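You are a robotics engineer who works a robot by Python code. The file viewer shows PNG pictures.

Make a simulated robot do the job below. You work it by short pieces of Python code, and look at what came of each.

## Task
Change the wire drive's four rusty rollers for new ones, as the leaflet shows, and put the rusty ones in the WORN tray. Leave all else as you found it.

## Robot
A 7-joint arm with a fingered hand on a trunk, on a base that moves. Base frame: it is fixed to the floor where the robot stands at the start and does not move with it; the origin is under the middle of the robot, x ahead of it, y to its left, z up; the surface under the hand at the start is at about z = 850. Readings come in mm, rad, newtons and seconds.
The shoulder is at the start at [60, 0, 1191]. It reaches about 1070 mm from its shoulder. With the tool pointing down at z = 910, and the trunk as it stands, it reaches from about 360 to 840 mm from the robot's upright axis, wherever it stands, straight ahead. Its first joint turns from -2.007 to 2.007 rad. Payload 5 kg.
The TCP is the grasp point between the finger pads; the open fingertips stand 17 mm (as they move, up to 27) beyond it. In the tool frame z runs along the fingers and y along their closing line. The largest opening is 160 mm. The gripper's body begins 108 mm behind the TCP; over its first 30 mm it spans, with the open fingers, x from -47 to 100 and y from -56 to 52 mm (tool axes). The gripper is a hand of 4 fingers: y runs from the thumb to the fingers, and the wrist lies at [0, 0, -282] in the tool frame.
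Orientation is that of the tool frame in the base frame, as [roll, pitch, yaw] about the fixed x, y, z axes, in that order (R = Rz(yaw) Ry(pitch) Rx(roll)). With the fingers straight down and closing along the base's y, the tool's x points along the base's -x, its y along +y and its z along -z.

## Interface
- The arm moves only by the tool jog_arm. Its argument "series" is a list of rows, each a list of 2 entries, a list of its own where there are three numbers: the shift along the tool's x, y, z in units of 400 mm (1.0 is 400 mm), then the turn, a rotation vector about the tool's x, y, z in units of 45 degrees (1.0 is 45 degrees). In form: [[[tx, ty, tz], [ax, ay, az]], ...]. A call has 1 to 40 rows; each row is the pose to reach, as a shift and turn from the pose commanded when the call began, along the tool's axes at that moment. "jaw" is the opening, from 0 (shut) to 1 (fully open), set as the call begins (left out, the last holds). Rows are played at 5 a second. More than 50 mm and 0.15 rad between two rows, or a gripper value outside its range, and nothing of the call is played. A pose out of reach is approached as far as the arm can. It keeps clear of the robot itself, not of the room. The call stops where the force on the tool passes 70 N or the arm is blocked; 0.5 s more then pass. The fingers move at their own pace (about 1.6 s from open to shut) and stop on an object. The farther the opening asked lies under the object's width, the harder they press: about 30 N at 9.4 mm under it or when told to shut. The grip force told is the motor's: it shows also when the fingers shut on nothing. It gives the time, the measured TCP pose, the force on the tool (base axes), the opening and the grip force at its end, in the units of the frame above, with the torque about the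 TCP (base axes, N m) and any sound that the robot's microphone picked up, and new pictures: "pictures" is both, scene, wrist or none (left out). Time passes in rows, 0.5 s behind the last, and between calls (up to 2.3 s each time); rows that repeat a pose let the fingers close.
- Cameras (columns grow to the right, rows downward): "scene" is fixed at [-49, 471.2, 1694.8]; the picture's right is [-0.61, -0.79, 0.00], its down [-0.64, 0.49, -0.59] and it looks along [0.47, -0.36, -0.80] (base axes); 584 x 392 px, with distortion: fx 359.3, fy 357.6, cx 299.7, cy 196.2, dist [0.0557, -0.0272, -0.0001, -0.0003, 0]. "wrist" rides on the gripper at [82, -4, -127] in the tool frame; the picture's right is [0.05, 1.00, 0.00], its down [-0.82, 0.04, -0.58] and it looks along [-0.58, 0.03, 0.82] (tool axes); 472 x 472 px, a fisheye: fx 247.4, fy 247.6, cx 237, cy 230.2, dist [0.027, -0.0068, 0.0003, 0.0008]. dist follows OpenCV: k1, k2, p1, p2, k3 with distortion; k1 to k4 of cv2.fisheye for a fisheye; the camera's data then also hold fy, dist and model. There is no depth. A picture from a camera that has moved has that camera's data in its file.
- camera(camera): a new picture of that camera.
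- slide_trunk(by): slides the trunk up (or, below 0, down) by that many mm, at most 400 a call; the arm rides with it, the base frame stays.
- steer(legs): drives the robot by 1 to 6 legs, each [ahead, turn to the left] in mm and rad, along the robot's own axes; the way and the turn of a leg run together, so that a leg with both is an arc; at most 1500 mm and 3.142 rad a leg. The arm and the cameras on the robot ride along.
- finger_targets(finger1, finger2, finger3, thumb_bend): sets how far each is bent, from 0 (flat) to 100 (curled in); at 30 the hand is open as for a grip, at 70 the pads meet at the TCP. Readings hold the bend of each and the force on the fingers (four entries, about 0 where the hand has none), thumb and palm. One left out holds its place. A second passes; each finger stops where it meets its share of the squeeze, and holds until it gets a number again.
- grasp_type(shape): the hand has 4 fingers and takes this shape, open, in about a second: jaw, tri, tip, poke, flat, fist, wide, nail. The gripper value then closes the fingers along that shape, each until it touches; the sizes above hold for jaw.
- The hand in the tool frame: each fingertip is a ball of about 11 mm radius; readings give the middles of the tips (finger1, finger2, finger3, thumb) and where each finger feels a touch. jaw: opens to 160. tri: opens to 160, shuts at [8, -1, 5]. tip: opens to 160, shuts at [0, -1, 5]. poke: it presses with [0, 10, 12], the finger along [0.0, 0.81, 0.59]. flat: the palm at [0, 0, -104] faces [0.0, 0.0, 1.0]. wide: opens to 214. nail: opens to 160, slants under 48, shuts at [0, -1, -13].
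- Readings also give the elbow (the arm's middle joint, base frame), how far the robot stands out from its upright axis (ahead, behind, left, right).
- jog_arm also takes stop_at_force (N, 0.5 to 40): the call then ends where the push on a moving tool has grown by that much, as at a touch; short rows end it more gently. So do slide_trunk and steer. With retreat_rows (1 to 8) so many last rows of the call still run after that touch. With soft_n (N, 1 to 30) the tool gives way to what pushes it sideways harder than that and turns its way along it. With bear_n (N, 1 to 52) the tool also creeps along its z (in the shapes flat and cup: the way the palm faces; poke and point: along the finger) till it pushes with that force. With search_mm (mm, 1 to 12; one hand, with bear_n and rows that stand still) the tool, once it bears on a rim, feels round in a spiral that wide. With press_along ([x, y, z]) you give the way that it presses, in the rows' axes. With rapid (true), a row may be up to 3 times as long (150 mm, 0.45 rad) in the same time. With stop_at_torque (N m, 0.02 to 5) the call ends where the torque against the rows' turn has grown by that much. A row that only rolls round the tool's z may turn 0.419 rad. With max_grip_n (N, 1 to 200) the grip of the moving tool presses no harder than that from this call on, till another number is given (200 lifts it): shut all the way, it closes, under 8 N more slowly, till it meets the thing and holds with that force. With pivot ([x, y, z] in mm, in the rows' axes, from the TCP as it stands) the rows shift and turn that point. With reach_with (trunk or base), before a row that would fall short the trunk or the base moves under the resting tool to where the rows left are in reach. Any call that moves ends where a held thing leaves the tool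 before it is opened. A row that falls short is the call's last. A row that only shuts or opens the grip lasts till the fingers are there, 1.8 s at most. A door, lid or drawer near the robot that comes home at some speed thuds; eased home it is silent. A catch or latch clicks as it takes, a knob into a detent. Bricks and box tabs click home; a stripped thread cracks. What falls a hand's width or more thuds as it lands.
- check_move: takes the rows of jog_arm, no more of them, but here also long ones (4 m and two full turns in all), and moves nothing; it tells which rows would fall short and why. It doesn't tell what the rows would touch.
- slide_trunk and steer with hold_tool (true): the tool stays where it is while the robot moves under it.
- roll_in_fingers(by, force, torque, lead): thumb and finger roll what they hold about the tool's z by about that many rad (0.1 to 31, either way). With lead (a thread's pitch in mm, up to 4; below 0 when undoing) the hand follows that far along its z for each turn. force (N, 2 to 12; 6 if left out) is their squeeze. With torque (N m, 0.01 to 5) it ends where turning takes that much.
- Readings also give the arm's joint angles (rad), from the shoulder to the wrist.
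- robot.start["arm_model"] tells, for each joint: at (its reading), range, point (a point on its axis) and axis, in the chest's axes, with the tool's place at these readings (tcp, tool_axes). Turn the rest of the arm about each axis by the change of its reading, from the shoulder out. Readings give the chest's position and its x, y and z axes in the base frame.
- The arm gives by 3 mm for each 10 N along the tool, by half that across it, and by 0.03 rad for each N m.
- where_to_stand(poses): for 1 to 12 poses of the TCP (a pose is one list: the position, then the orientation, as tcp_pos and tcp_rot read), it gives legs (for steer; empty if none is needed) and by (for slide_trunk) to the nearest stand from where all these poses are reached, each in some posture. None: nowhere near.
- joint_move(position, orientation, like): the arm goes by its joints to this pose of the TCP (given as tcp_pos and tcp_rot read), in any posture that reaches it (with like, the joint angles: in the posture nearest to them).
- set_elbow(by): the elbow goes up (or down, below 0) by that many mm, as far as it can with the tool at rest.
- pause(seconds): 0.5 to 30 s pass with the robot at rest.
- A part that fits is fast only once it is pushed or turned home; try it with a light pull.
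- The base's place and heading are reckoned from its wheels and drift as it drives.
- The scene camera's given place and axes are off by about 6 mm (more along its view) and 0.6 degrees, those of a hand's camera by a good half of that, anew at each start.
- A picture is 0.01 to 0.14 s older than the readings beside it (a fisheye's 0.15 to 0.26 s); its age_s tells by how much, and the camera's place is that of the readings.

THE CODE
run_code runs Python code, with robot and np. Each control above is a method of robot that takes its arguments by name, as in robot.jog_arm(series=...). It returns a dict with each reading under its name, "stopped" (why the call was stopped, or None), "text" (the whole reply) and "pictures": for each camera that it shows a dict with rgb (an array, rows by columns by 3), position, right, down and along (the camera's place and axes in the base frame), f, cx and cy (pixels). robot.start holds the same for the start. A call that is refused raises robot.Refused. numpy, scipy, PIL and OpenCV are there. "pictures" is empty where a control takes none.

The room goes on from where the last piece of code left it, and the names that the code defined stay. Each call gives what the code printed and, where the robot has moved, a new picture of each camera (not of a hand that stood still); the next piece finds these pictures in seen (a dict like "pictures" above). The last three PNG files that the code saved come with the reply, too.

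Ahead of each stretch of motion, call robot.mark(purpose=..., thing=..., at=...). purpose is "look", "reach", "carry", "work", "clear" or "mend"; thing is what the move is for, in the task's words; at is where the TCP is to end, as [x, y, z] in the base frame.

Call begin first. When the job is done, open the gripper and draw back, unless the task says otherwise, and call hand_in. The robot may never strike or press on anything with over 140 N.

Request:
begin()

```text
The code runs in /workdir/runs/start0.
time_s: 0.0
tcp_pos: [414.5, -171.7, 1166.7]
tcp_rot: [-3.141, 0.0, -3.142]
contact_force: [-0.4, -0.1, -0.9]
ft_torque: [0.01, 0.01, -0.01]
width: 160.0
gripper_force: 0.1
shape: jaw
bend: [30.0, 30.0, 30.0, 30.0]
finger forces: [0.1, 0.1, 0.0, 0.0, 0.0, 0.0]
fingertips: [[29.5, 90.5, 7.6], [-0.3, 90.0, 6.6], [-30.5, 90.3, 7.3], [-0.2, -91.8, 4.1]]
joint angles: [0.033, -0.054, -0.401, 2.056, -0.401, 1.339, -2.37]
elbow: [75.0, -15.9, 1580.0]
trunk travel left (down, up): [-800.0, 190.0]
robot x, y, heading: [-0.8, -3.1, 0.0]
stands out: [482.0, 302.0, 345.0, 345.0]
chest position: [0.0, 0.1, 1191.4]
chest axes: [[1.0, 0.0, 0.0], [0.0, 1.0, 0.0], [0.0, 0.0, 1.0]]
at 0 s; pictures: scene, wrist
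```

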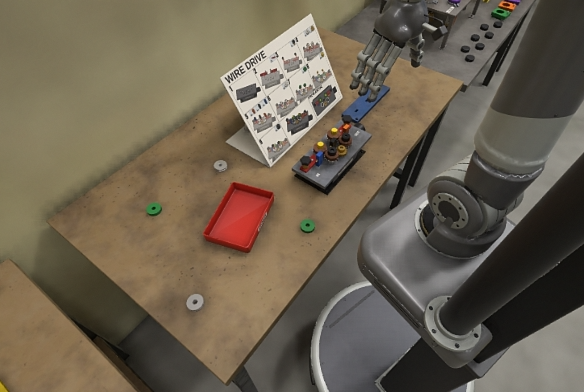

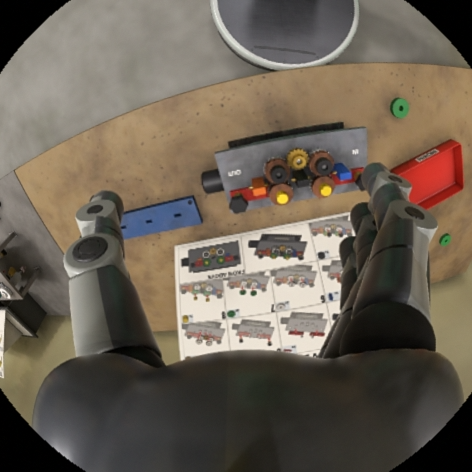

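```python
from PIL import Image
import cv2, os
print(robot.start.keys())
for k,v in robot.start['pictures'].items():
    print(k,{a:(b if a!='rgb' else b.shape) for a,b in v.items()})
print(robot.start['arm_model'])
def save(p,name,box=None,s=3):
    im=p['rgb'] if isinstance(p,dict) else p
    if box: im=im[box[1]:box[3],box[0]:box[2]]
    im=cv2.resize(im,None,fx=s,fy=s,interpolation=cv2.INTER_CUBIC)
    Image.fromarray(im).save(name)
P=robot.start['pictures']
save(P['scene'],'a.png',(200,0,440,220),5)
save(P['wrist'],'b.png',(160,100,400,370),5)
save(P['scene'],'c.png',None,2.5)
print(os.getcwd(),os.listdir('.'))
```

```text
dict_keys(['stopped', 'text', 'time_s', 'tcp_pos', 'tcp_rot', 'contact_force', 'ft_torque', 'width', 'gripper_force', 'shape', 'bend', 'finger forces', 'fingertips', 'joint angles', 'elbow', 'trunk travel left (down, up)', 'robot x, y, heading', 'stands out', 'chest position', 'chest axes', 'pictures', 'arm_model'])
scene {'position': array([ -49. ,  471.2, 1694.8]), 'right': array([-0.6093, -0.7929,  0.    ]), 'down': array([-0.6379,  0.4902, -0.594 ]), 'along': array([ 0.471 , -0.362 , -0.8044]), 'f': 359.3, 'cx': 299.7, 'cy': 196.2, 'fy': 357.6, 'dist': array([ 0.0557, -0.0272, -0.0001, -0.0003,  0.    ]), 'model': 'radial', 'age_s': 0.04, 'rgb': (392, 584, 3)}
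wrist {'position': array([ 332.9, -175. , 1293.9]), 'right': array([-5.030e-02,  9.987e-01,  6.000e-04]), 'down': array([0.8158, 0.0407, 0.577 ]), 'along': array([ 0.5763,  0.0296, -0.8168]), 'f': 247.4, 'cx': 237.0, 'cy': 230.2, 'fy': 247.6, 'dist': array([ 0.027 , -0.0068,  0.0003,  0.0008]), 'model': 'fisheye', 'age_s': 0.25, 'rgb': (472, 472, 3)}
{'at': [0.03281, -0.05341, -0.40143, 2.05565, -0.4009, 1.33902, -2.37068], 'range': [[-1.95477, 1.95477], [-0.31416, 2.70526], [-2.56563, 2.56563], [0.03491, 2.56563], [-2.86234, 2.86234], [-2.86234, 2.86234], [-3.00197, 3.00197]], 'point': [[60.0, 0.0, -99.9], [60.0, 0.0, 0.1], [53.8, 0.2, 116.0], [75.1, -16.0, 388.3], [193.9, -70.6, 371.1], [414.8, -170.3, 258.3], [414.8, -170.4, 188.3]], 'axis': [[0.0, 0.0, -1.0], [0.0328, 0.9995, 0.0], [-0.0534, 0.0017, 0.9986], [0.4201, 0.9072, 0.0209], [0.8264, -0.3729, -0.4219], [0.6215, 0.6025, -0.5007], [0.0001, -0.001, -1.0]], 'slides': [False, False, False, False, False, False, False], 'tcp': [414.8, -170.6, -23.4], 'tool_axes': [[-1.0, 0.0005, -0.0001], [0.0005, 1.0, -0.001], [0.0001, -0.001, -1.0]]}
/workdir/runs/start0 ['now.json', '.link', '.new', 'a.png', '.mark', 'c.png', '.shown', 'printed.txt', 'pics', 'b.png']
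at 0 s; pictures: a.png, b.png, c.png
```

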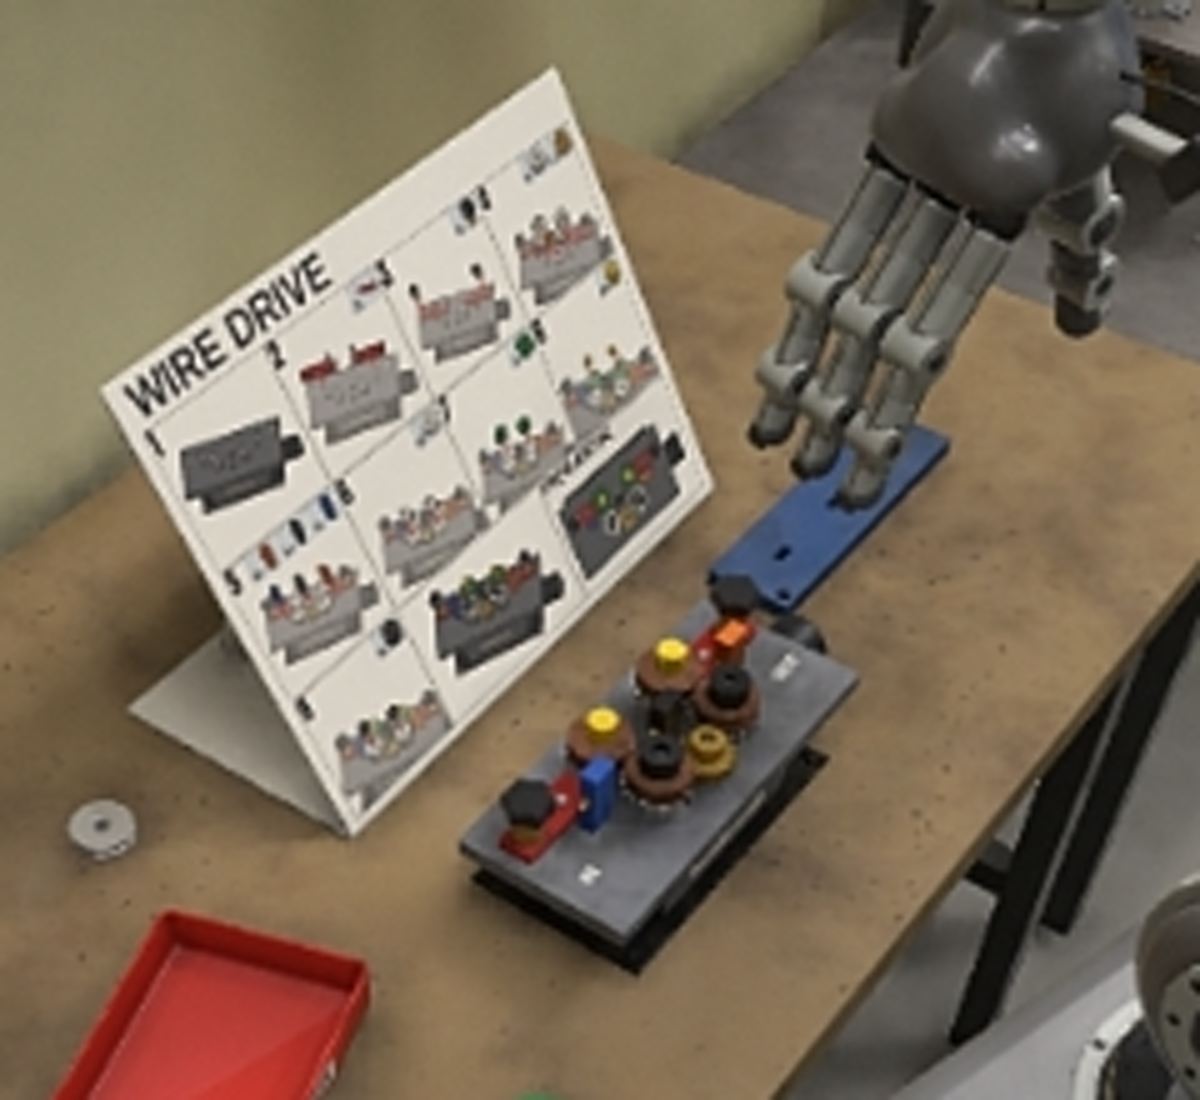

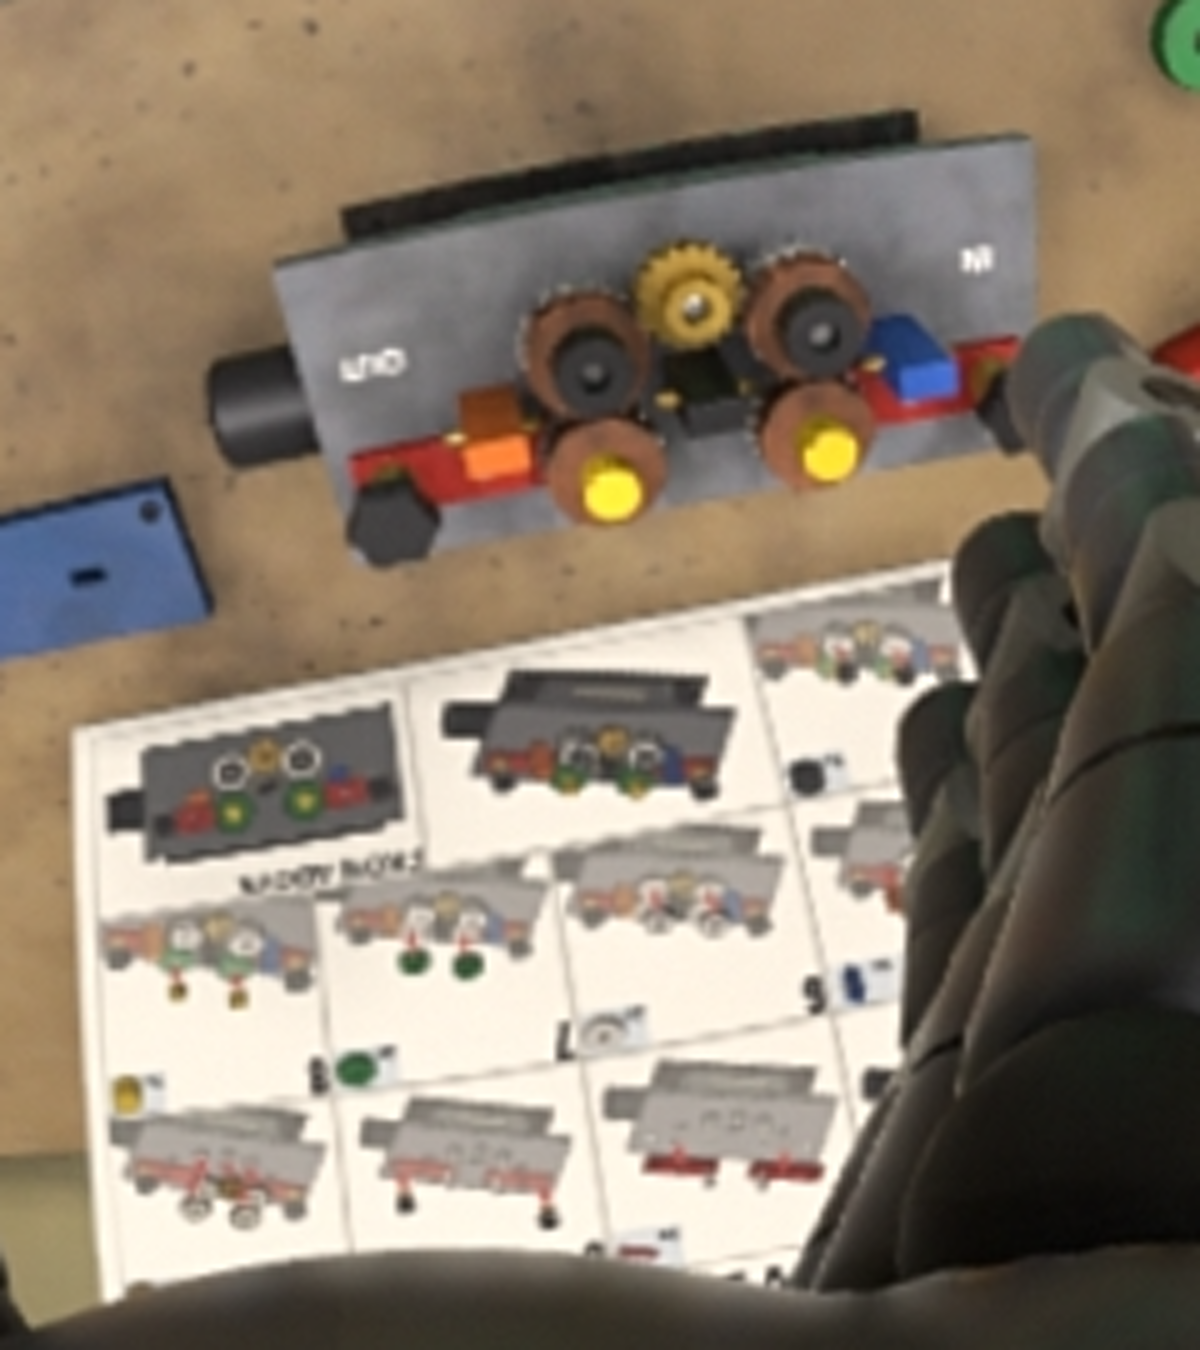

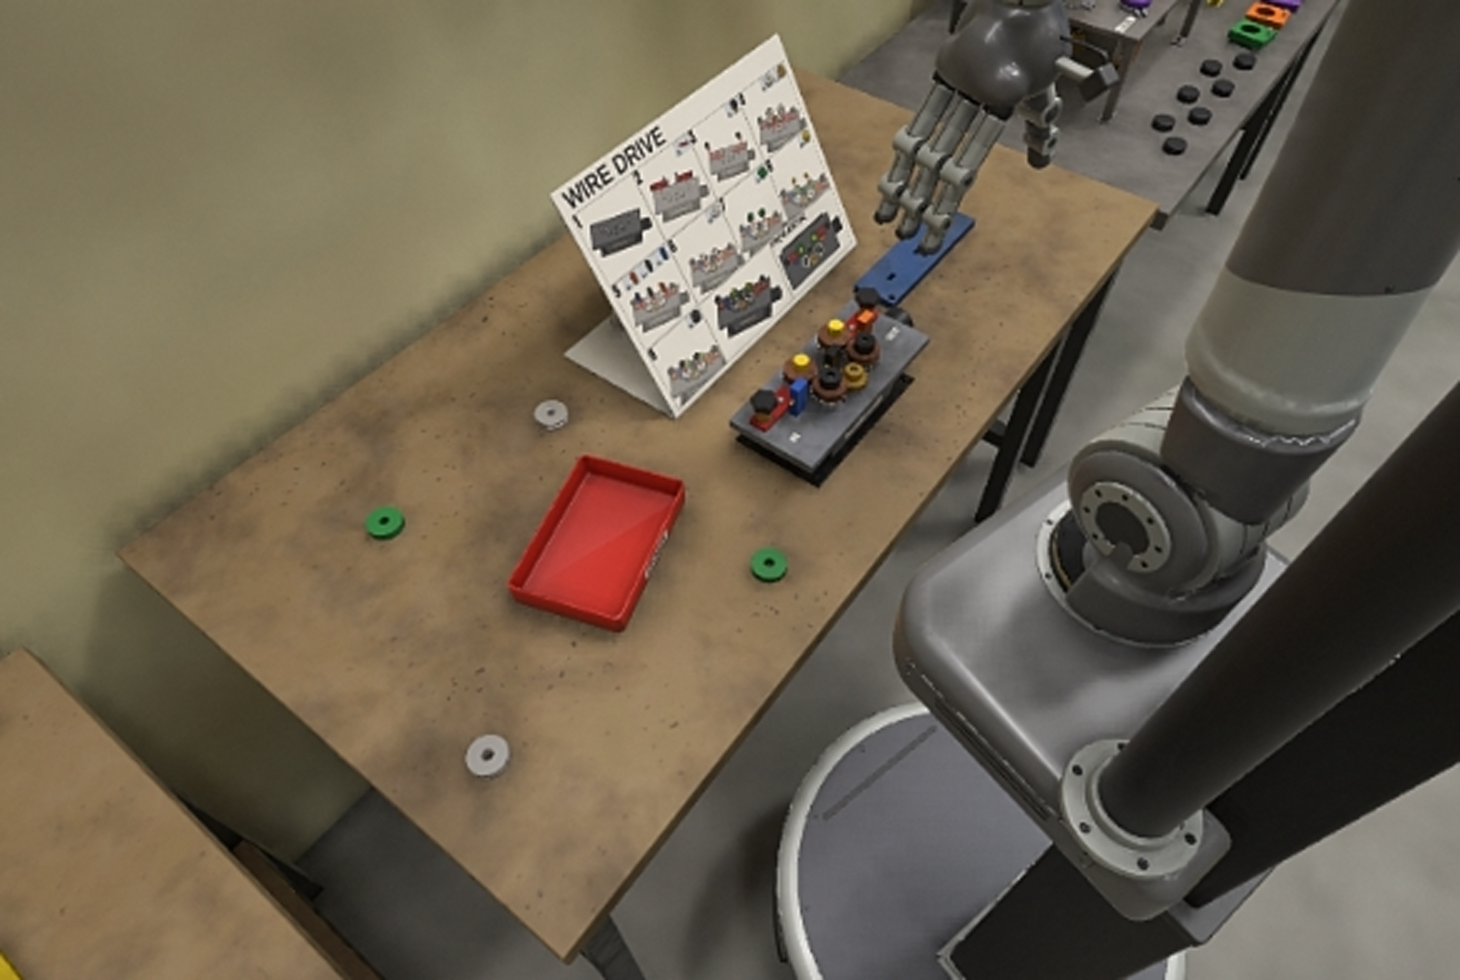

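```python
from scipy.spatial.transform import Rotation as Rot
def shot(cam,n=6):
    ims=[];p=None
    for i in range(n):
        p=robot.camera(camera=cam)['pictures'][cam]; ims.append(p['rgb'].astype(np.float32))
    q=dict(p); q['rgb']=np.clip(np.mean(ims,0),0,255).astype(np.uint8); return q
def Kof(p): return np.array([[p['f'],0,p['cx']],[0,p['fy'],p['cy']],[0,0,1.]])
def Rc(p): return np.array([p['right'],p['down'],p['along']]).T
def ray(p,uv):
    uv=np.array(uv,float).reshape(-1,1,2)
    if p['model']=='fisheye': n=cv2.fisheye.undistortPoints(uv,Kof(p),np.array(p['dist'],float))
    else: n=cv2.undistortPoints(uv,Kof(p),np.array(p['dist'],float))
    n=n.reshape(-1,2); d=np.c_[n,np.ones(len(n))]@Rc(p).T
    d/=np.linalg.norm(d,axis=1)[:,None]
    return d if len(d)>1 else d[0]
def proj(p,X):
    X=np.array(X,float); sh=X.shape[:-1]; c=(X.reshape(-1,3)-p['position'])@Rc(p)
    if p['model']=='fisheye':
        r=np.hypot(c[:,0],c[:,1]); th=np.arctan2(r,c[:,2]); k=p['dist']
        td=th*(1+k[0]*th**2+k[1]*th**4+k[2]*th**6+k[3]*th**8); s=td/np.maximum(r,1e-9)
        uv=np.c_[p['f']*c[:,0]*s+p['cx'],p['fy']*c[:,1]*s+p['cy']]
    else:
        x=c[:,0]/c[:,2];y=c[:,1]/c[:,2];r2=x*x+y*y;k=p['dist']
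        a=1+k[0]*r2+k[1]*r2**2+k[4]*r2**3
        uv=np.c_[p['f']*(x*a+2*k[2]*x*y+k[3]*(r2+2*x*x))+p['cx'],p['fy']*(y*a+k[2]*(r2+2*y*y)+2*k[3]*x*y)+p['cy']]
    return uv.reshape(sh+(2,))
def onz(p,uv,z):
    d=ray(p,uv); return p['position']+d*((z-p['position'][2])/d[...,2])[...,None]
def tri(obs):
    A=np.zeros((3,3));b=np.zeros(3)
    for p,uv in obs:
        d=ray(p,uv);M=np.eye(3)-np.outer(d,d);A+=M;b+=M@p['position']
    X=np.linalg.solve(A,b)
    return X,[np.round(proj(p,X)-uv,1) for p,uv in obs]
def rect(p,O,U,V,w,h,s):
    u,v=np.meshgrid(np.arange(int(w*s))/s,np.arange(int(h*s))/s)
    X=np.array(O)+u[...,None]*np.array(U)+v[...,None]*np.array(V)
    m=proj(p,X).astype(np.float32)
    return cv2.remap(p['rgb'],m[...,0],m[...,1],cv2.INTER_CUBIC)
np.set_printoptions(precision=2,suppress=True)
S0=shot('scene',10);W0=shot('wrist',10)
def sa(x,y): return (200+(x+.5)/5-.5,(y+.5)/5-.5)
def wb(x,y): return (160+(x+.5)/5-.5,100+(y+.5)/5-.5)
pts={'leafBR':((714,490),(75,728)),'yelOUT':((671,652),(612,492)),'yelIN':((603,719),(830,455)),'blkOUT':((730,680),(594,374)),'blkIN':((660,752),(822,333)),
'brass':((709,741),(694,307)),'plate_outnear':((859,680),(276,266)),'plate_innear':((624,932),(1030,137)),'knobOUT':((735,592),(394,523)),'orange':((733,632),(497,459)),'blue':((598,769),(925,381)),'hole':((782,553),(88,575))}
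for k,(a,b) in pts.items(): print(k,*tri([(S0,sa(*a)),(W0,wb(*b))]))
for k,uv in {'g1':(769/2.5,563/2.5),'g2':(384/2.5,520/2.5),'s1':(551/2.5,412/2.5),'s2':(487/2.5,754/2.5)}.items(): print(k,onz(S0,uv,860))
print(tri([(S0,(307.3,225)),(W0,(401,108))]))
print(tri([(S0,(153.3,208)),(W0,(446,240))]))
print(onz(S0,sa(350,835),850),onz(S0,sa(714,490),850))
save(S0,'a.png',(215,5,350,170),8)
save(W0['rgb'][::-1,::-1],'b.png',(472-365,472-365,472-170,472-210),7)
```

```text
leafBR [ 699.93 -302.67  851.93] [array([0.6, 0.9]), array([0.1, 1.7])]
yelOUT [514.42 -93.28 950.64] [array([1.1, 1.1]), array([0.5, 2.8])]
yelIN [494.5  -24.48 953.01] [array([1.1, 1.1]), array([0.4, 2.7])]
blkOUT [ 474.15 -104.45  952.29] [array([1.2, 1. ]), array([0.7, 3.1])]
blkIN [455.22 -35.1  951.25] [array([1.4, 1.2]), array([0.7, 3.3])]
brass [454.98 -73.01 937.29] [array([1.2, 0.9]), array([0.7, 2.8])]
plate_outnear [ 458.68 -203.    907.55] [array([1. , 0.6]), array([0.8, 2.1])]
plate_innear [390.34  41.99 911.34] [array([1.6, 1.1]), array([0.8, 3.1])]
knobOUT [ 532.52 -161.5   947.02] [array([1.2, 1.2]), array([0.6, 3.2])]
orange [ 503.02 -131.53  953.9 ] [array([1. , 0.9]), array([0.5, 2.6])]
blue [466.11   2.19 952.6 ] [array([1.2, 1.1]), array([0.5, 2.8])]
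hole [ 608.79 -284.98  863.44] [array([1., 1.]), array([0.5, 2.3])]
g1 [348.44 138.58 860.  ]
g2 [655.98 444.51 860.  ]
s1 [684.24 215.49 860.  ]
s2 [344.44 480.32 860.  ]
(array([343.44, 138.73, 862.71]), [array([1.4, 0.9]), array([0.6, 2.3])])
(array([645.9 , 445.09, 865.01]), [array([1.1, 1.4]), array([0.1, 1.7])])
[593.88  95.18 850.  ] [ 706.99 -306.33  850.  ]
at 0 s; pictures: a.png, b.png
```

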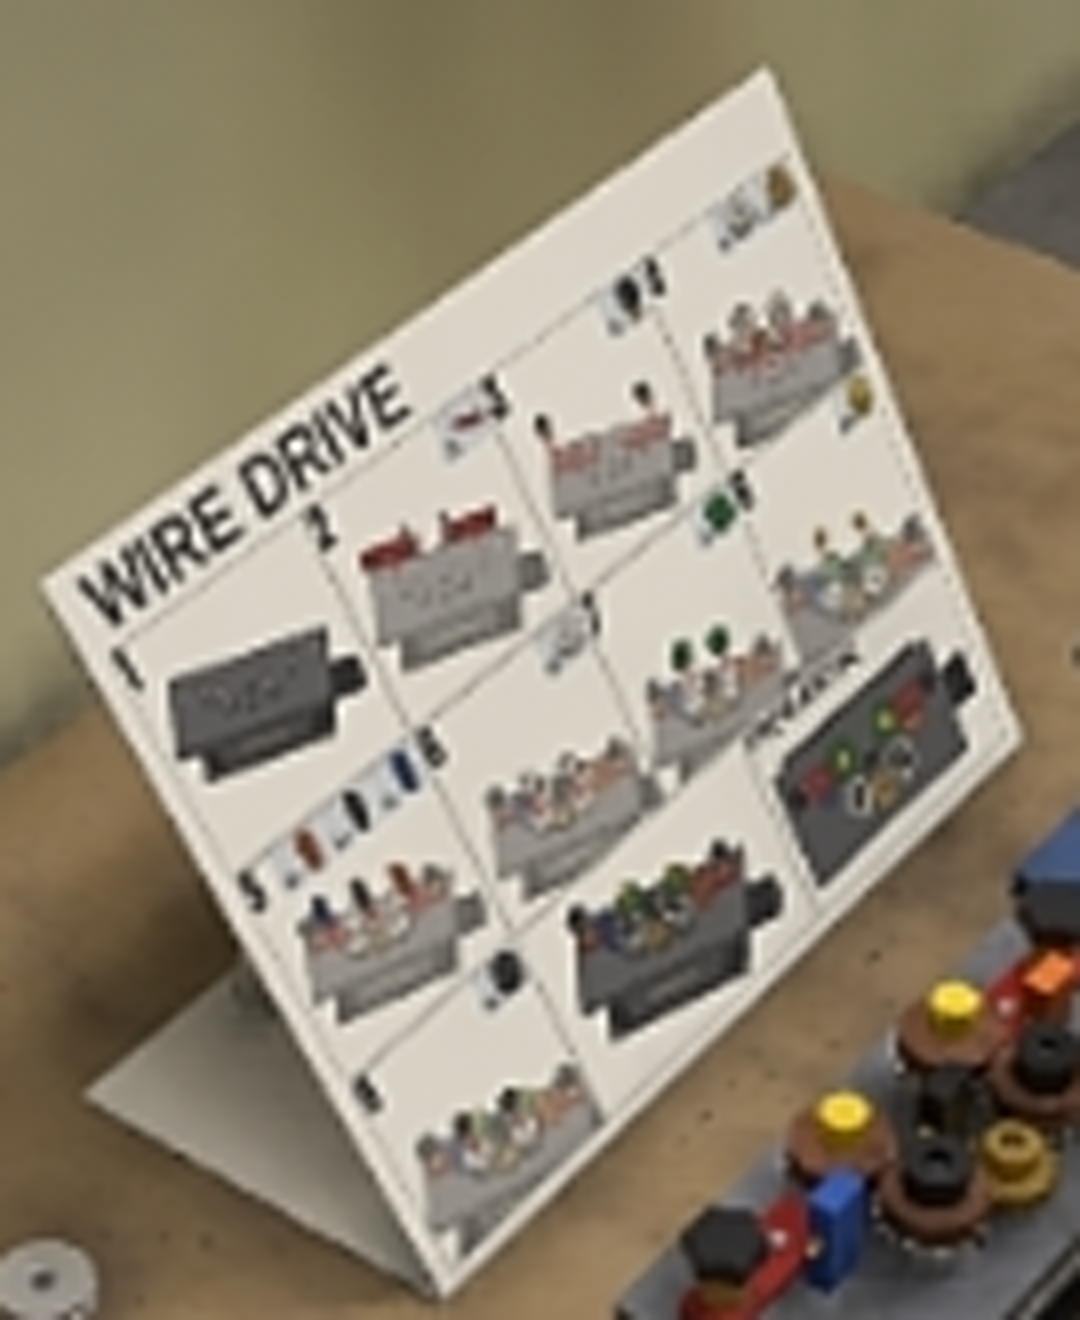

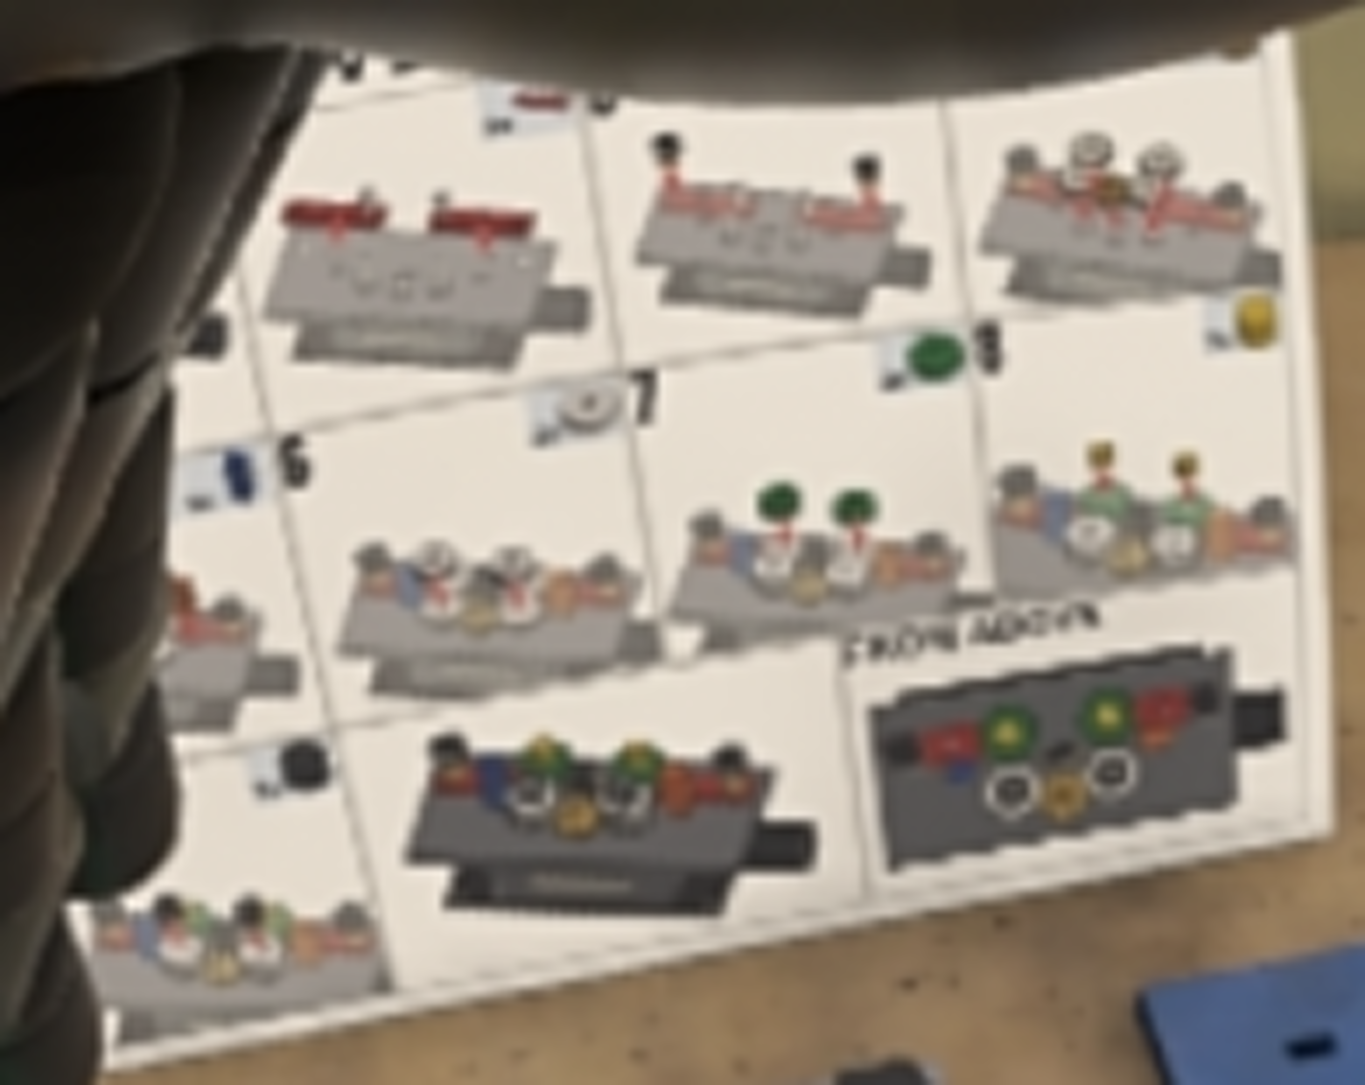

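```python
from scipy.spatial.transform import Slerp
def Rdown(yaw):  # yaw in deg: 0 = start orientation (tool y along +y), positive = counter-clockwise seen from above
    return Rot.from_euler('z',yaw,degrees=True)*Rot.from_matrix(np.diag([-1.,1,-1]))
class St: pass
st=St(); st.p=np.array(robot.start['tcp_pos'],float); st.R=Rot.from_euler('xyz',robot.start['tcp_rot']); st.last=robot.start
def show(r):
    st.last=r
    R=Rot.from_euler('xyz',r['tcp_rot']); e=(R*Rdown(0).inv()).as_euler('xyz',degrees=True)
    print('t',r['time_s'],'pos',np.array(r['tcp_pos']),'rpy',e,'F',np.array(r['contact_force']),'T',np.array(r['ft_torque']),'w',r['width'],'gf',r['gripper_force'],'ff',r['finger forces'],'stop',r['stopped'])
    known=('time_s','tcp_pos','tcp_rot','contact_force','ft_torque','width','gripper_force','shape','bend','finger forces','fingertips','joint angles','elbow','trunk travel','robot x','stands out','chest')
    for l in r['text'].split('\n'):
        if not l.startswith(known): print('   |',l)
def sync(r):
    st.p=np.array(r['tcp_pos'],float); st.R=Rot.from_euler('xyz',r['tcp_rot'])
def rows_of(poses):
    Ri=st.R.inv()
    return [[list(map(float,Ri.apply(p-st.p)/400)),list(map(float,(Ri*R).as_rotvec()/(np.pi/4)))] for p,R in poses]
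def line(p1,R1=None,step=30,rstep=0.12,p0=None,R0=None,ease=False,n=None):
    p0=st.p if p0 is None else np.array(p0,float); R0=st.R if R0 is None else R0; R1=R0 if R1 is None else R1
    p1=np.array(p1,float); a=(R0.inv()*R1).as_rotvec()
    if n is None: n=max(1,int(np.ceil(max(np.linalg.norm(p1-p0)/step,np.linalg.norm(a)/rstep)*(1.5 if ease else 1))))
    t=np.arange(1,n+1)/n
    if ease: t=t*t*(3-2*t)
    return [(p0+(p1-p0)*s,R0*Rot.from_rotvec(a*s)) for s in t]
def play(poses,**kw):
    r=robot.jog_arm(series=rows_of(poses),**kw)
    if r['stopped'] or kw.get('bear_n') or kw.get('soft_n'): sync(r)
    else: st.p,st.R=poses[-1][0].copy(),poses[-1][1]
    show(r); return r
def hold(n): return [(st.p.copy(),st.R)]*n
robot.mark(purpose='reach',thing='black cap on the IN drive roller',at=[455,-60,1020])
r=robot.grasp_type(shape='tip'); show(r); print(r['fingertips'],r['bend'])
r=play(line([455,-60,1020],Rdown(15),step=35,ease=True),jaw=0.25)
print(r['text'])
W1=shot('wrist',6);S1=shot('scene',6)
save(W1,'a.png',None,3); save(S1,'b.png',(260,20,420,200),7)
```

```text
t 0.9 pos [ 414.5 -171.7 1166.8] rpy [-0.03  0.   -0.02] F [ 0.   0.9 -0.2] T [0.   0.02 0.02] w 160.0 gf 0.0 ff [0.0, 0.0, 0.0, 0.1, 0.0, 0.0] stop None
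[[29.3, 122.9, -14.2], [-0.3, 90.0, 6.6], [-29.7, 123.3, -13.7], [-0.2, -93.3, 4.6]] [3.0, 30.0, 3.0, 25.0]
t 3.2 pos [ 454.5  -59.3 1020.8] rpy [-0.26  0.23 14.82] F [-1.1 -0.3 -0.1] T [-0.02  0.    0.02] w 43.3 gf 5.4 ff [0.1, 0.1, 0.0, 0.1, 0.0, 0.0] stop None
   | joints allow a turn about the tool's z of: [6.283, -0.698]
time_s: 3.2
tcp_pos: [454.5, -59.3, 1020.8]
tcp_rot: [-3.137, -0.004, -2.883]
contact_force: [-1.1, -0.3, -0.1]
ft_torque: [-0.02, 0.0, 0.02]
width: 43.3
gripper_force: 5.4
shape: tip
bend: [3.0, 61.0, 3.0, 58.0]
finger forces: [0.1, 0.1, 0.0, 0.1, 0.0, 0.0]
fingertips: [[29.3, 123.8, -14.5], [-0.2, 28.1, 5.7], [-29.8, 124.1, -14.3], [0.0, -36.2, 4.1]]
joint angles: [-0.091, 0.176, -0.251, 2.229, -0.169, 0.866, -2.255]
elbow: [167.2, -0.2, 1566.5]
joints allow a turn about the tool's z of: [6.283, -0.698]
trunk travel left (down, up): [-800.0, 190.0]
robot x, y, heading: [-0.8, -3.1, 0.0]
stands out: [516.0, 302.0, 345.0, 345.0]
chest position: [0.0, 0.1, 1191.4]
chest axes: [[1.0, 0.0, 0.0], [0.0, 1.0, 0.0], [0.0, 0.0, 1.0]]
at 3 s; pictures: scene, wrist, a.png, b.png
```

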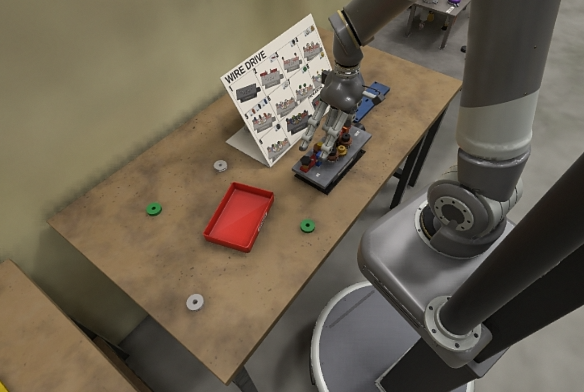

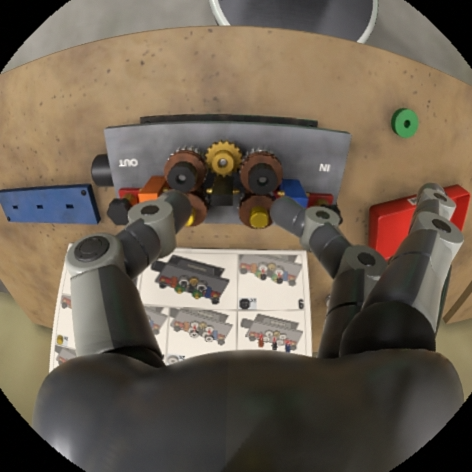

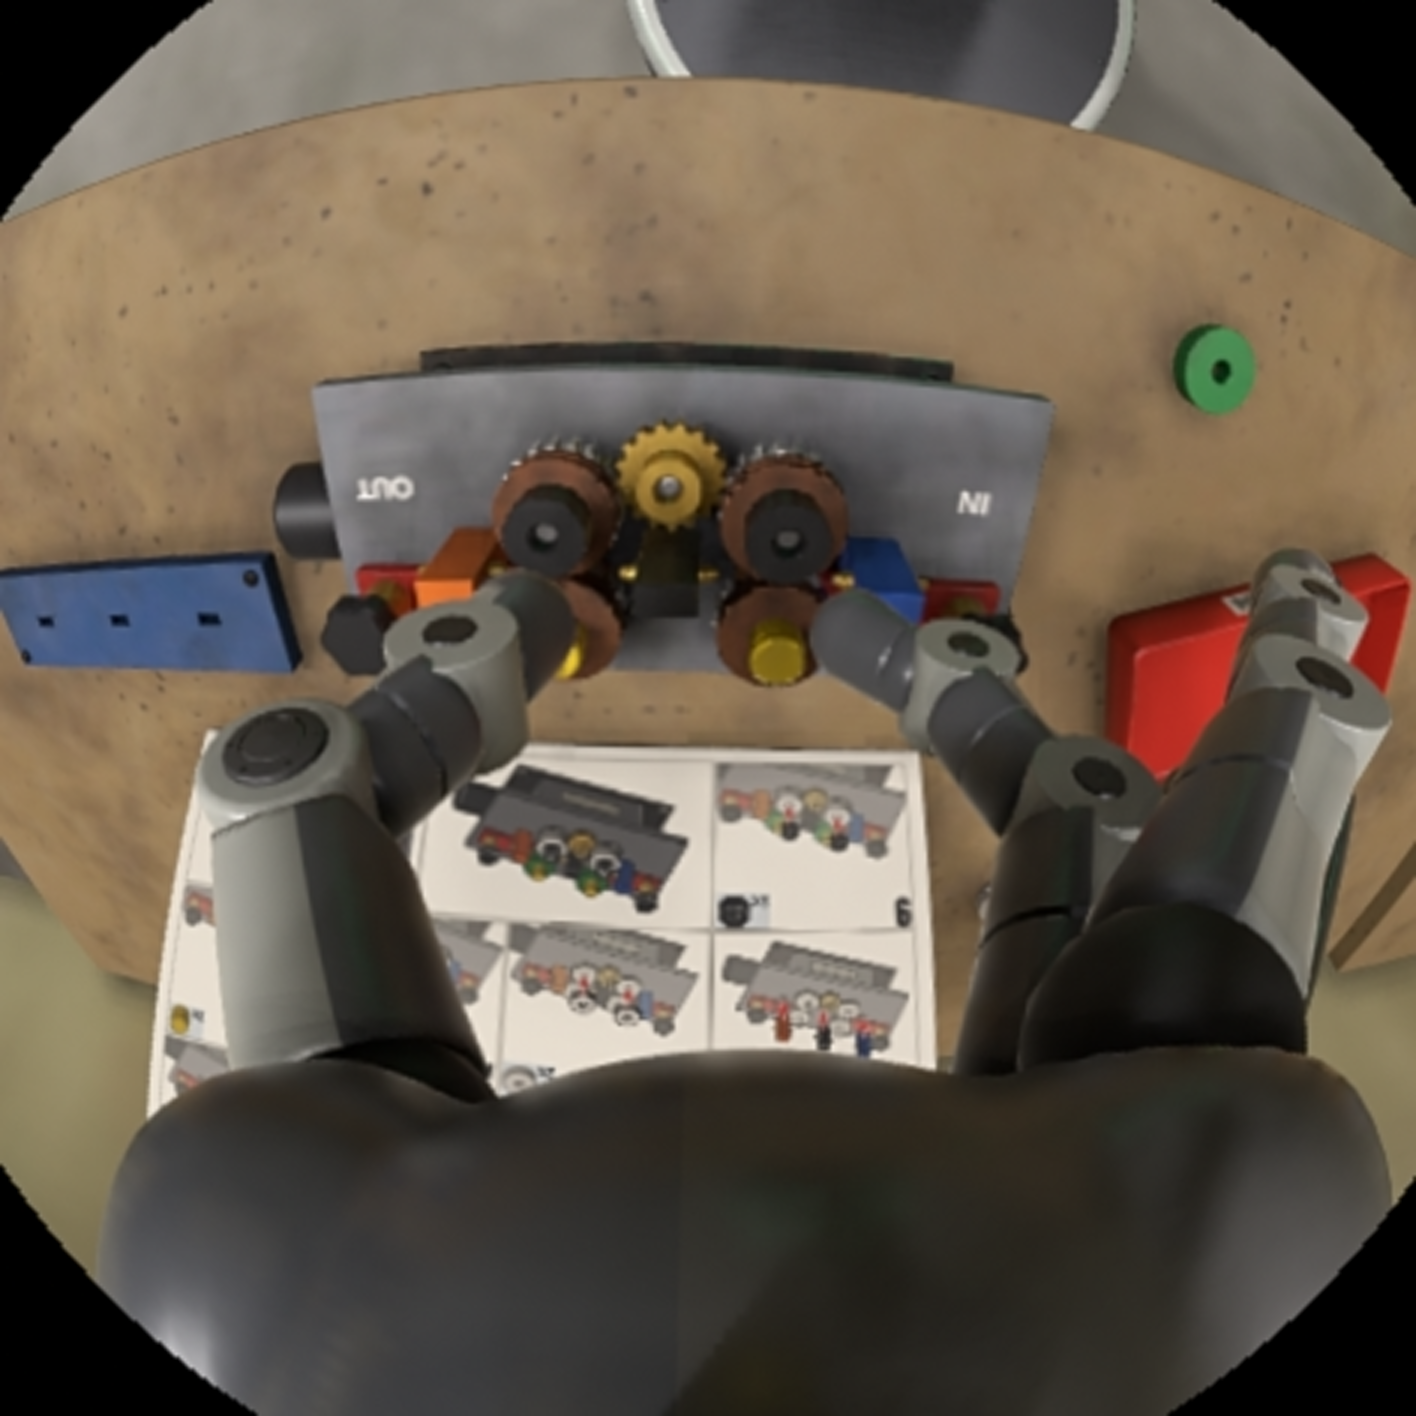

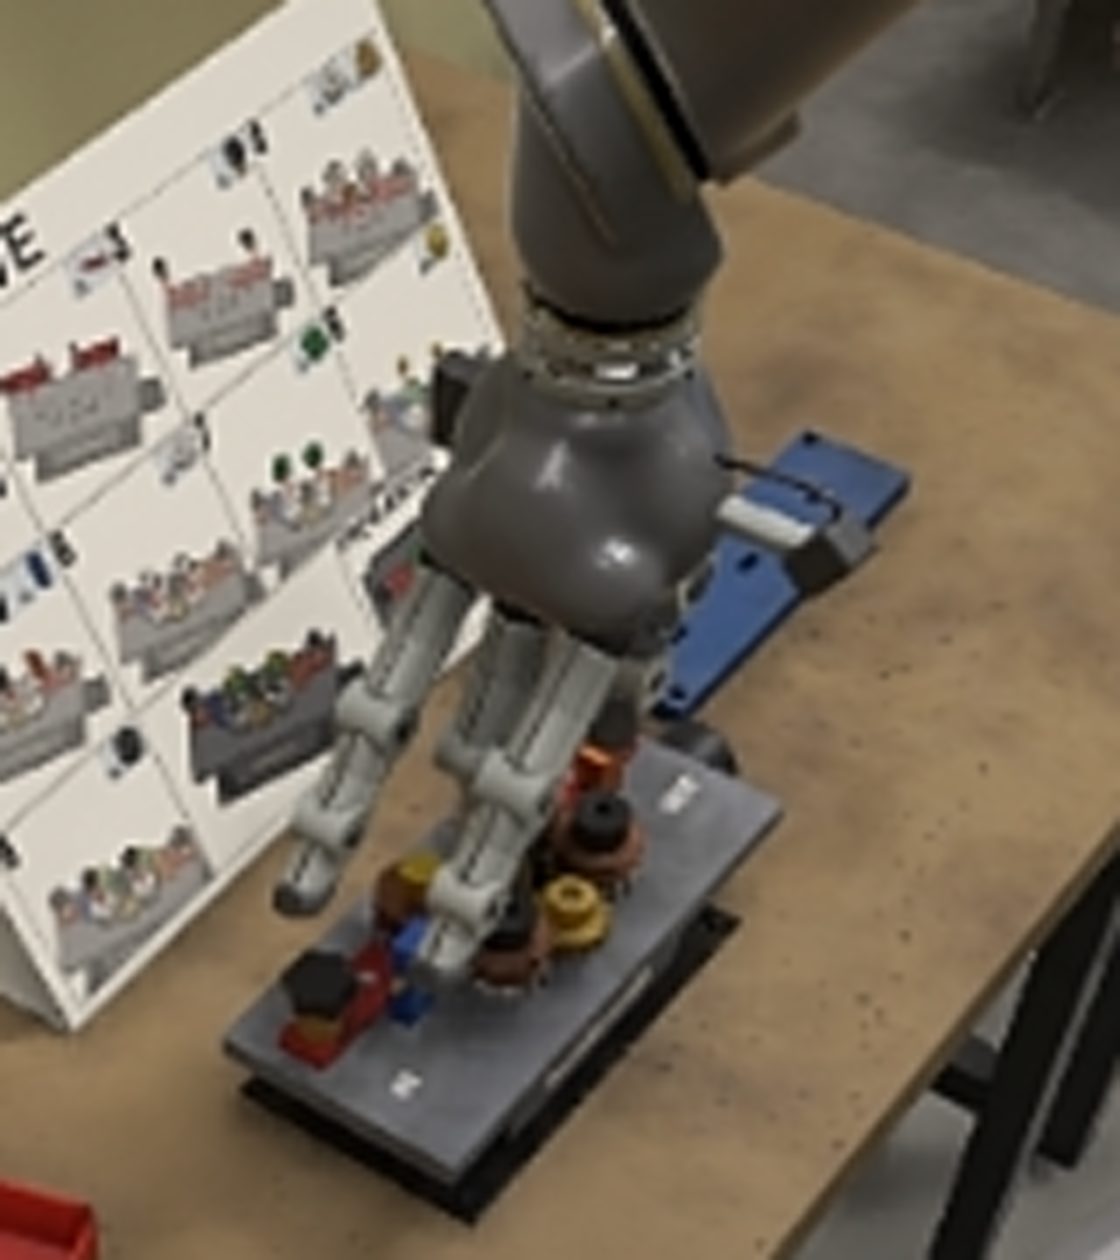

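```python
W1=shot('wrist',12)
save(W1['rgb'][::-1,::-1],'a.png',(472-315,472-365,472-140,472-248),8)
save(W1,'b.png',(130,130,320,235),8)
save(S0,'c.png',(285,105,375,200),12)
print({k:v for k,v in W1.items() if k!='rgb'})
```

```text
{'position': array([ 378. ,  -82.9, 1148. ]), 'right': array([-0.3 ,  0.95, -0.  ]), 'down': array([0.78, 0.25, 0.57]), 'along': array([ 0.55,  0.17, -0.82]), 'f': 247.4, 'cx': 237.0, 'cy': 230.2, 'fy': 247.6, 'dist': array([ 0.03, -0.01,  0.  ,  0.  ]), 'model': 'fisheye', 'age_s': 0.257}
at 3 s; pictures: a.png, b.png, c.png
```

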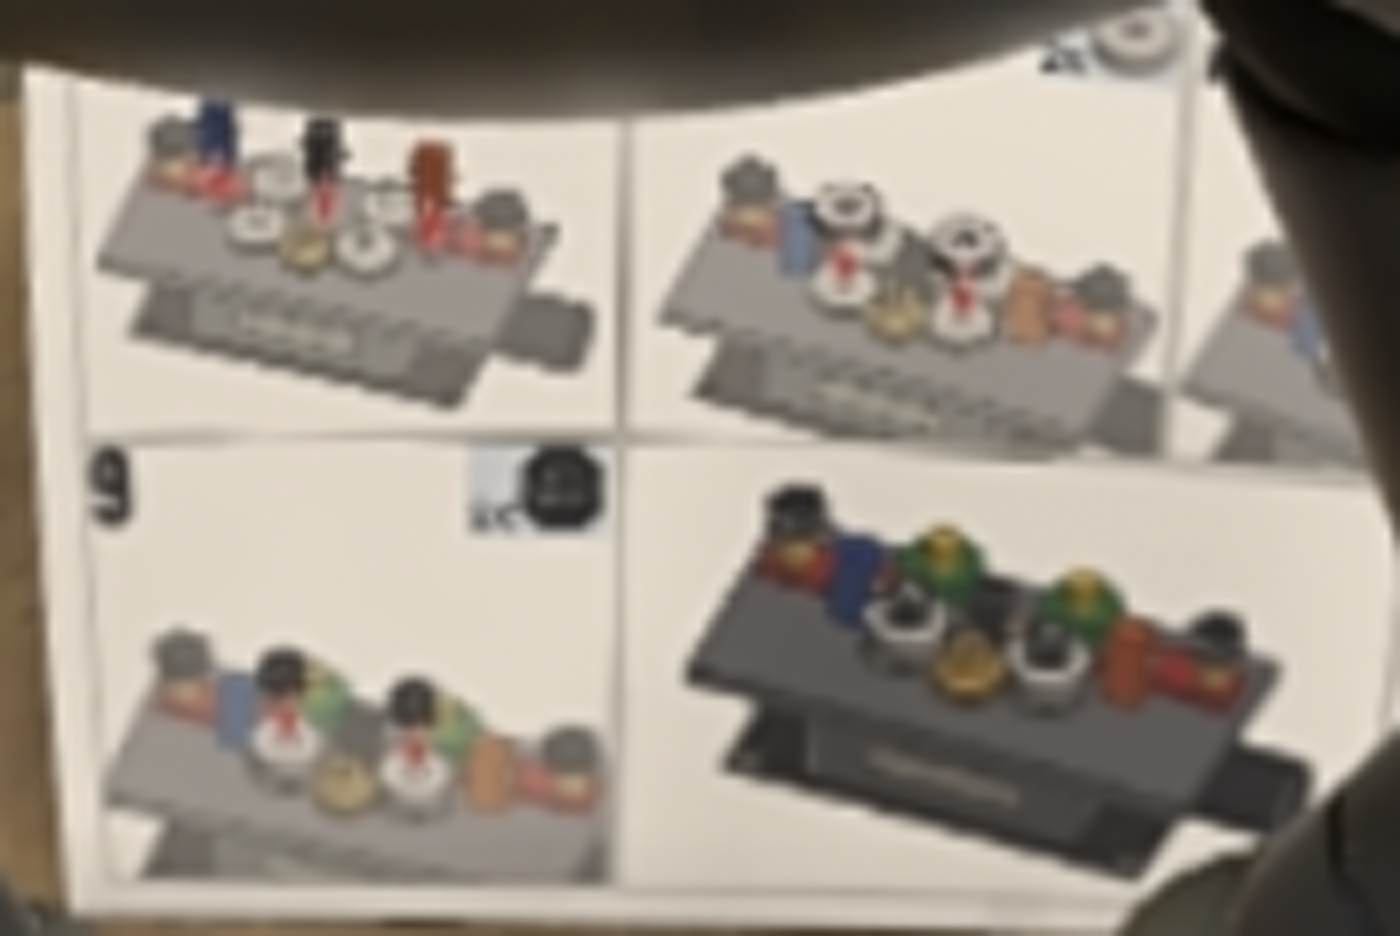

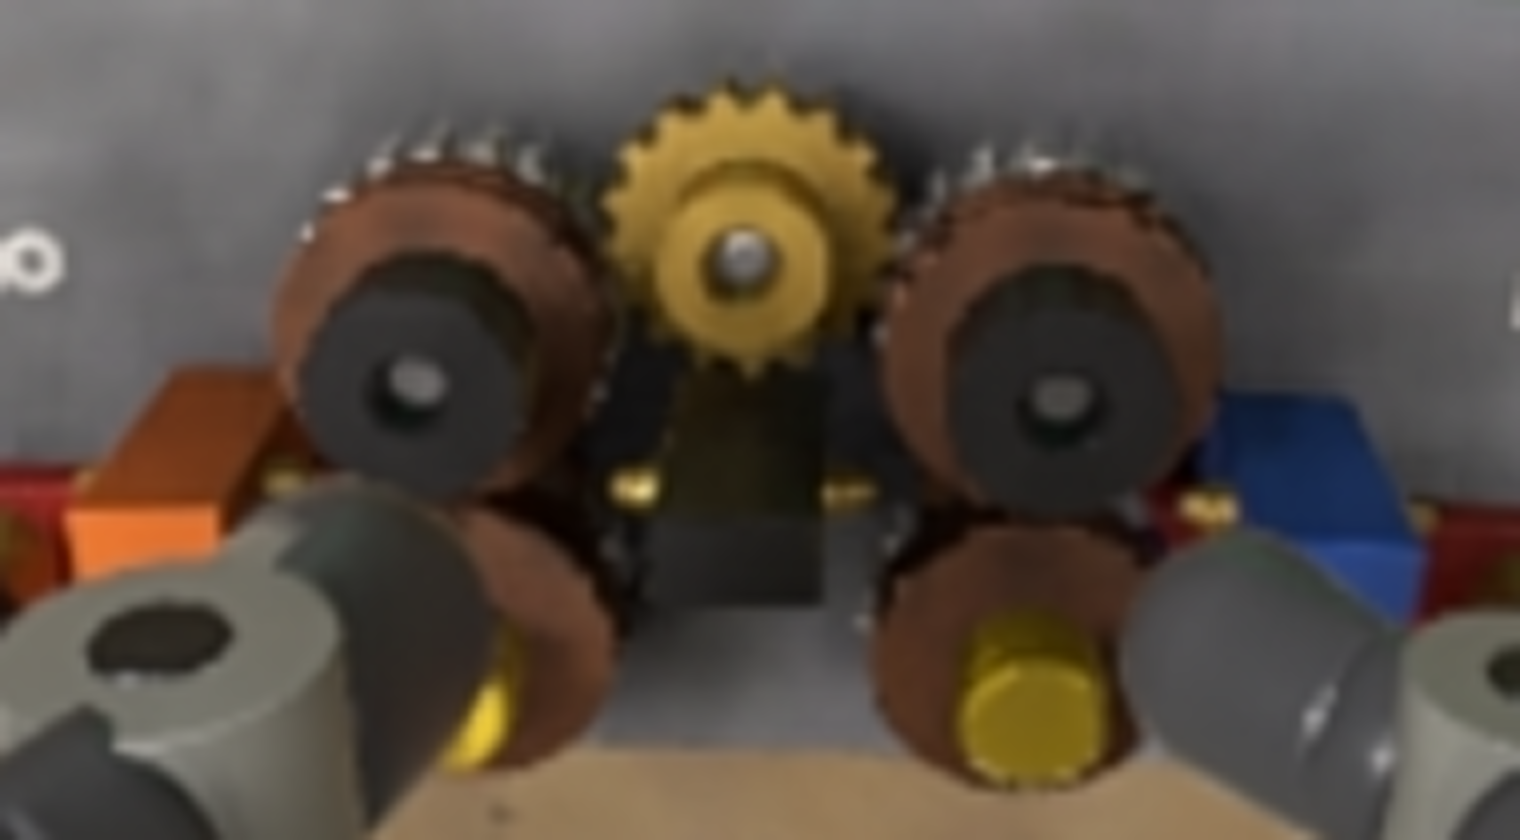

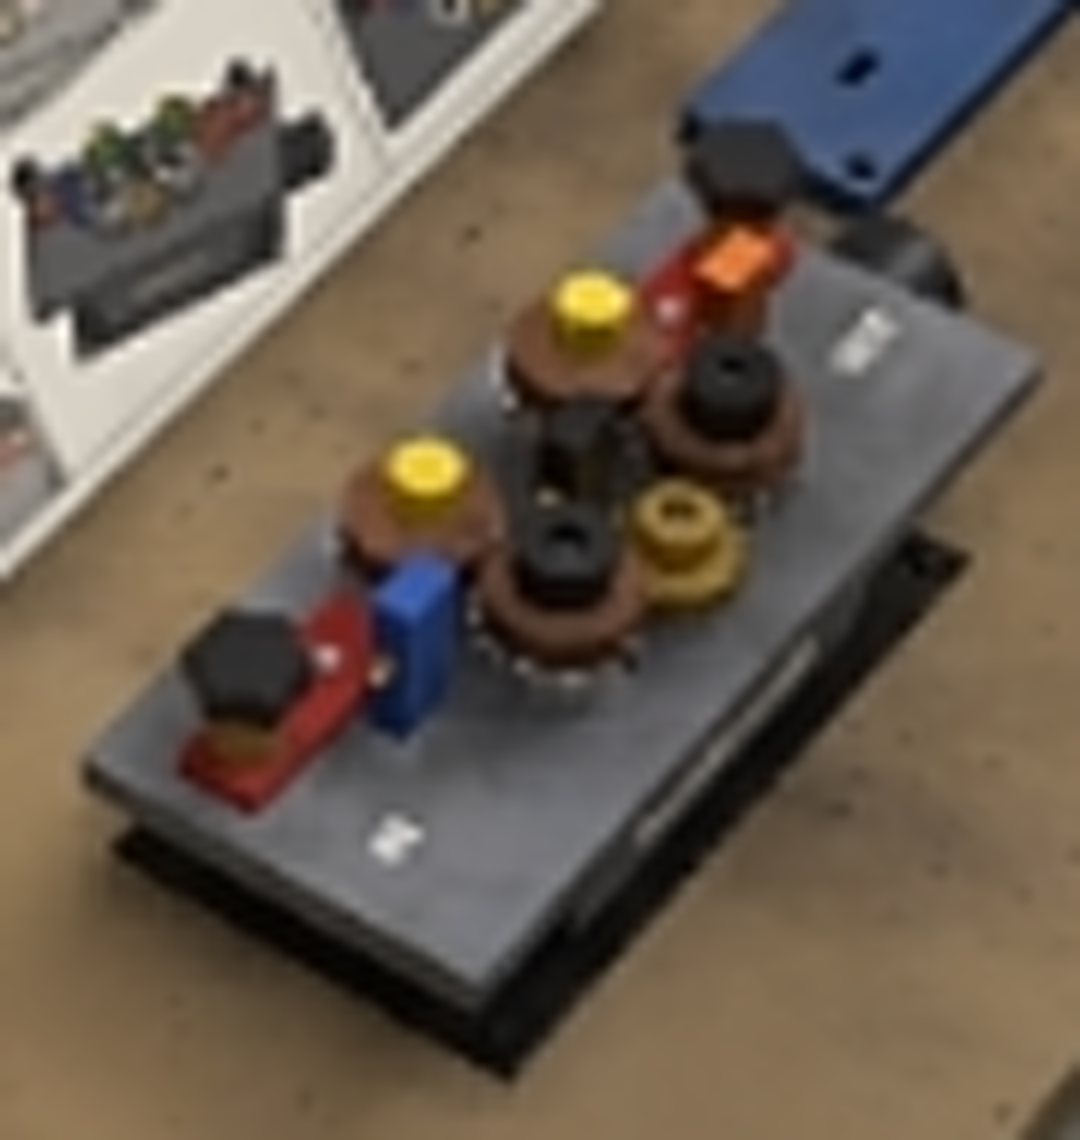

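```python
def cr(box,s): return lambda x,y:(box[0]+(x+.5)/s-.5,box[1]+(y+.5)/s-.5)
save(W0,'a.png',(205,135,375,220),9)
save(W1,'b.png',(95,105,365,235),6)
```

```text
at 3 s; pictures: a.png, b.png
```

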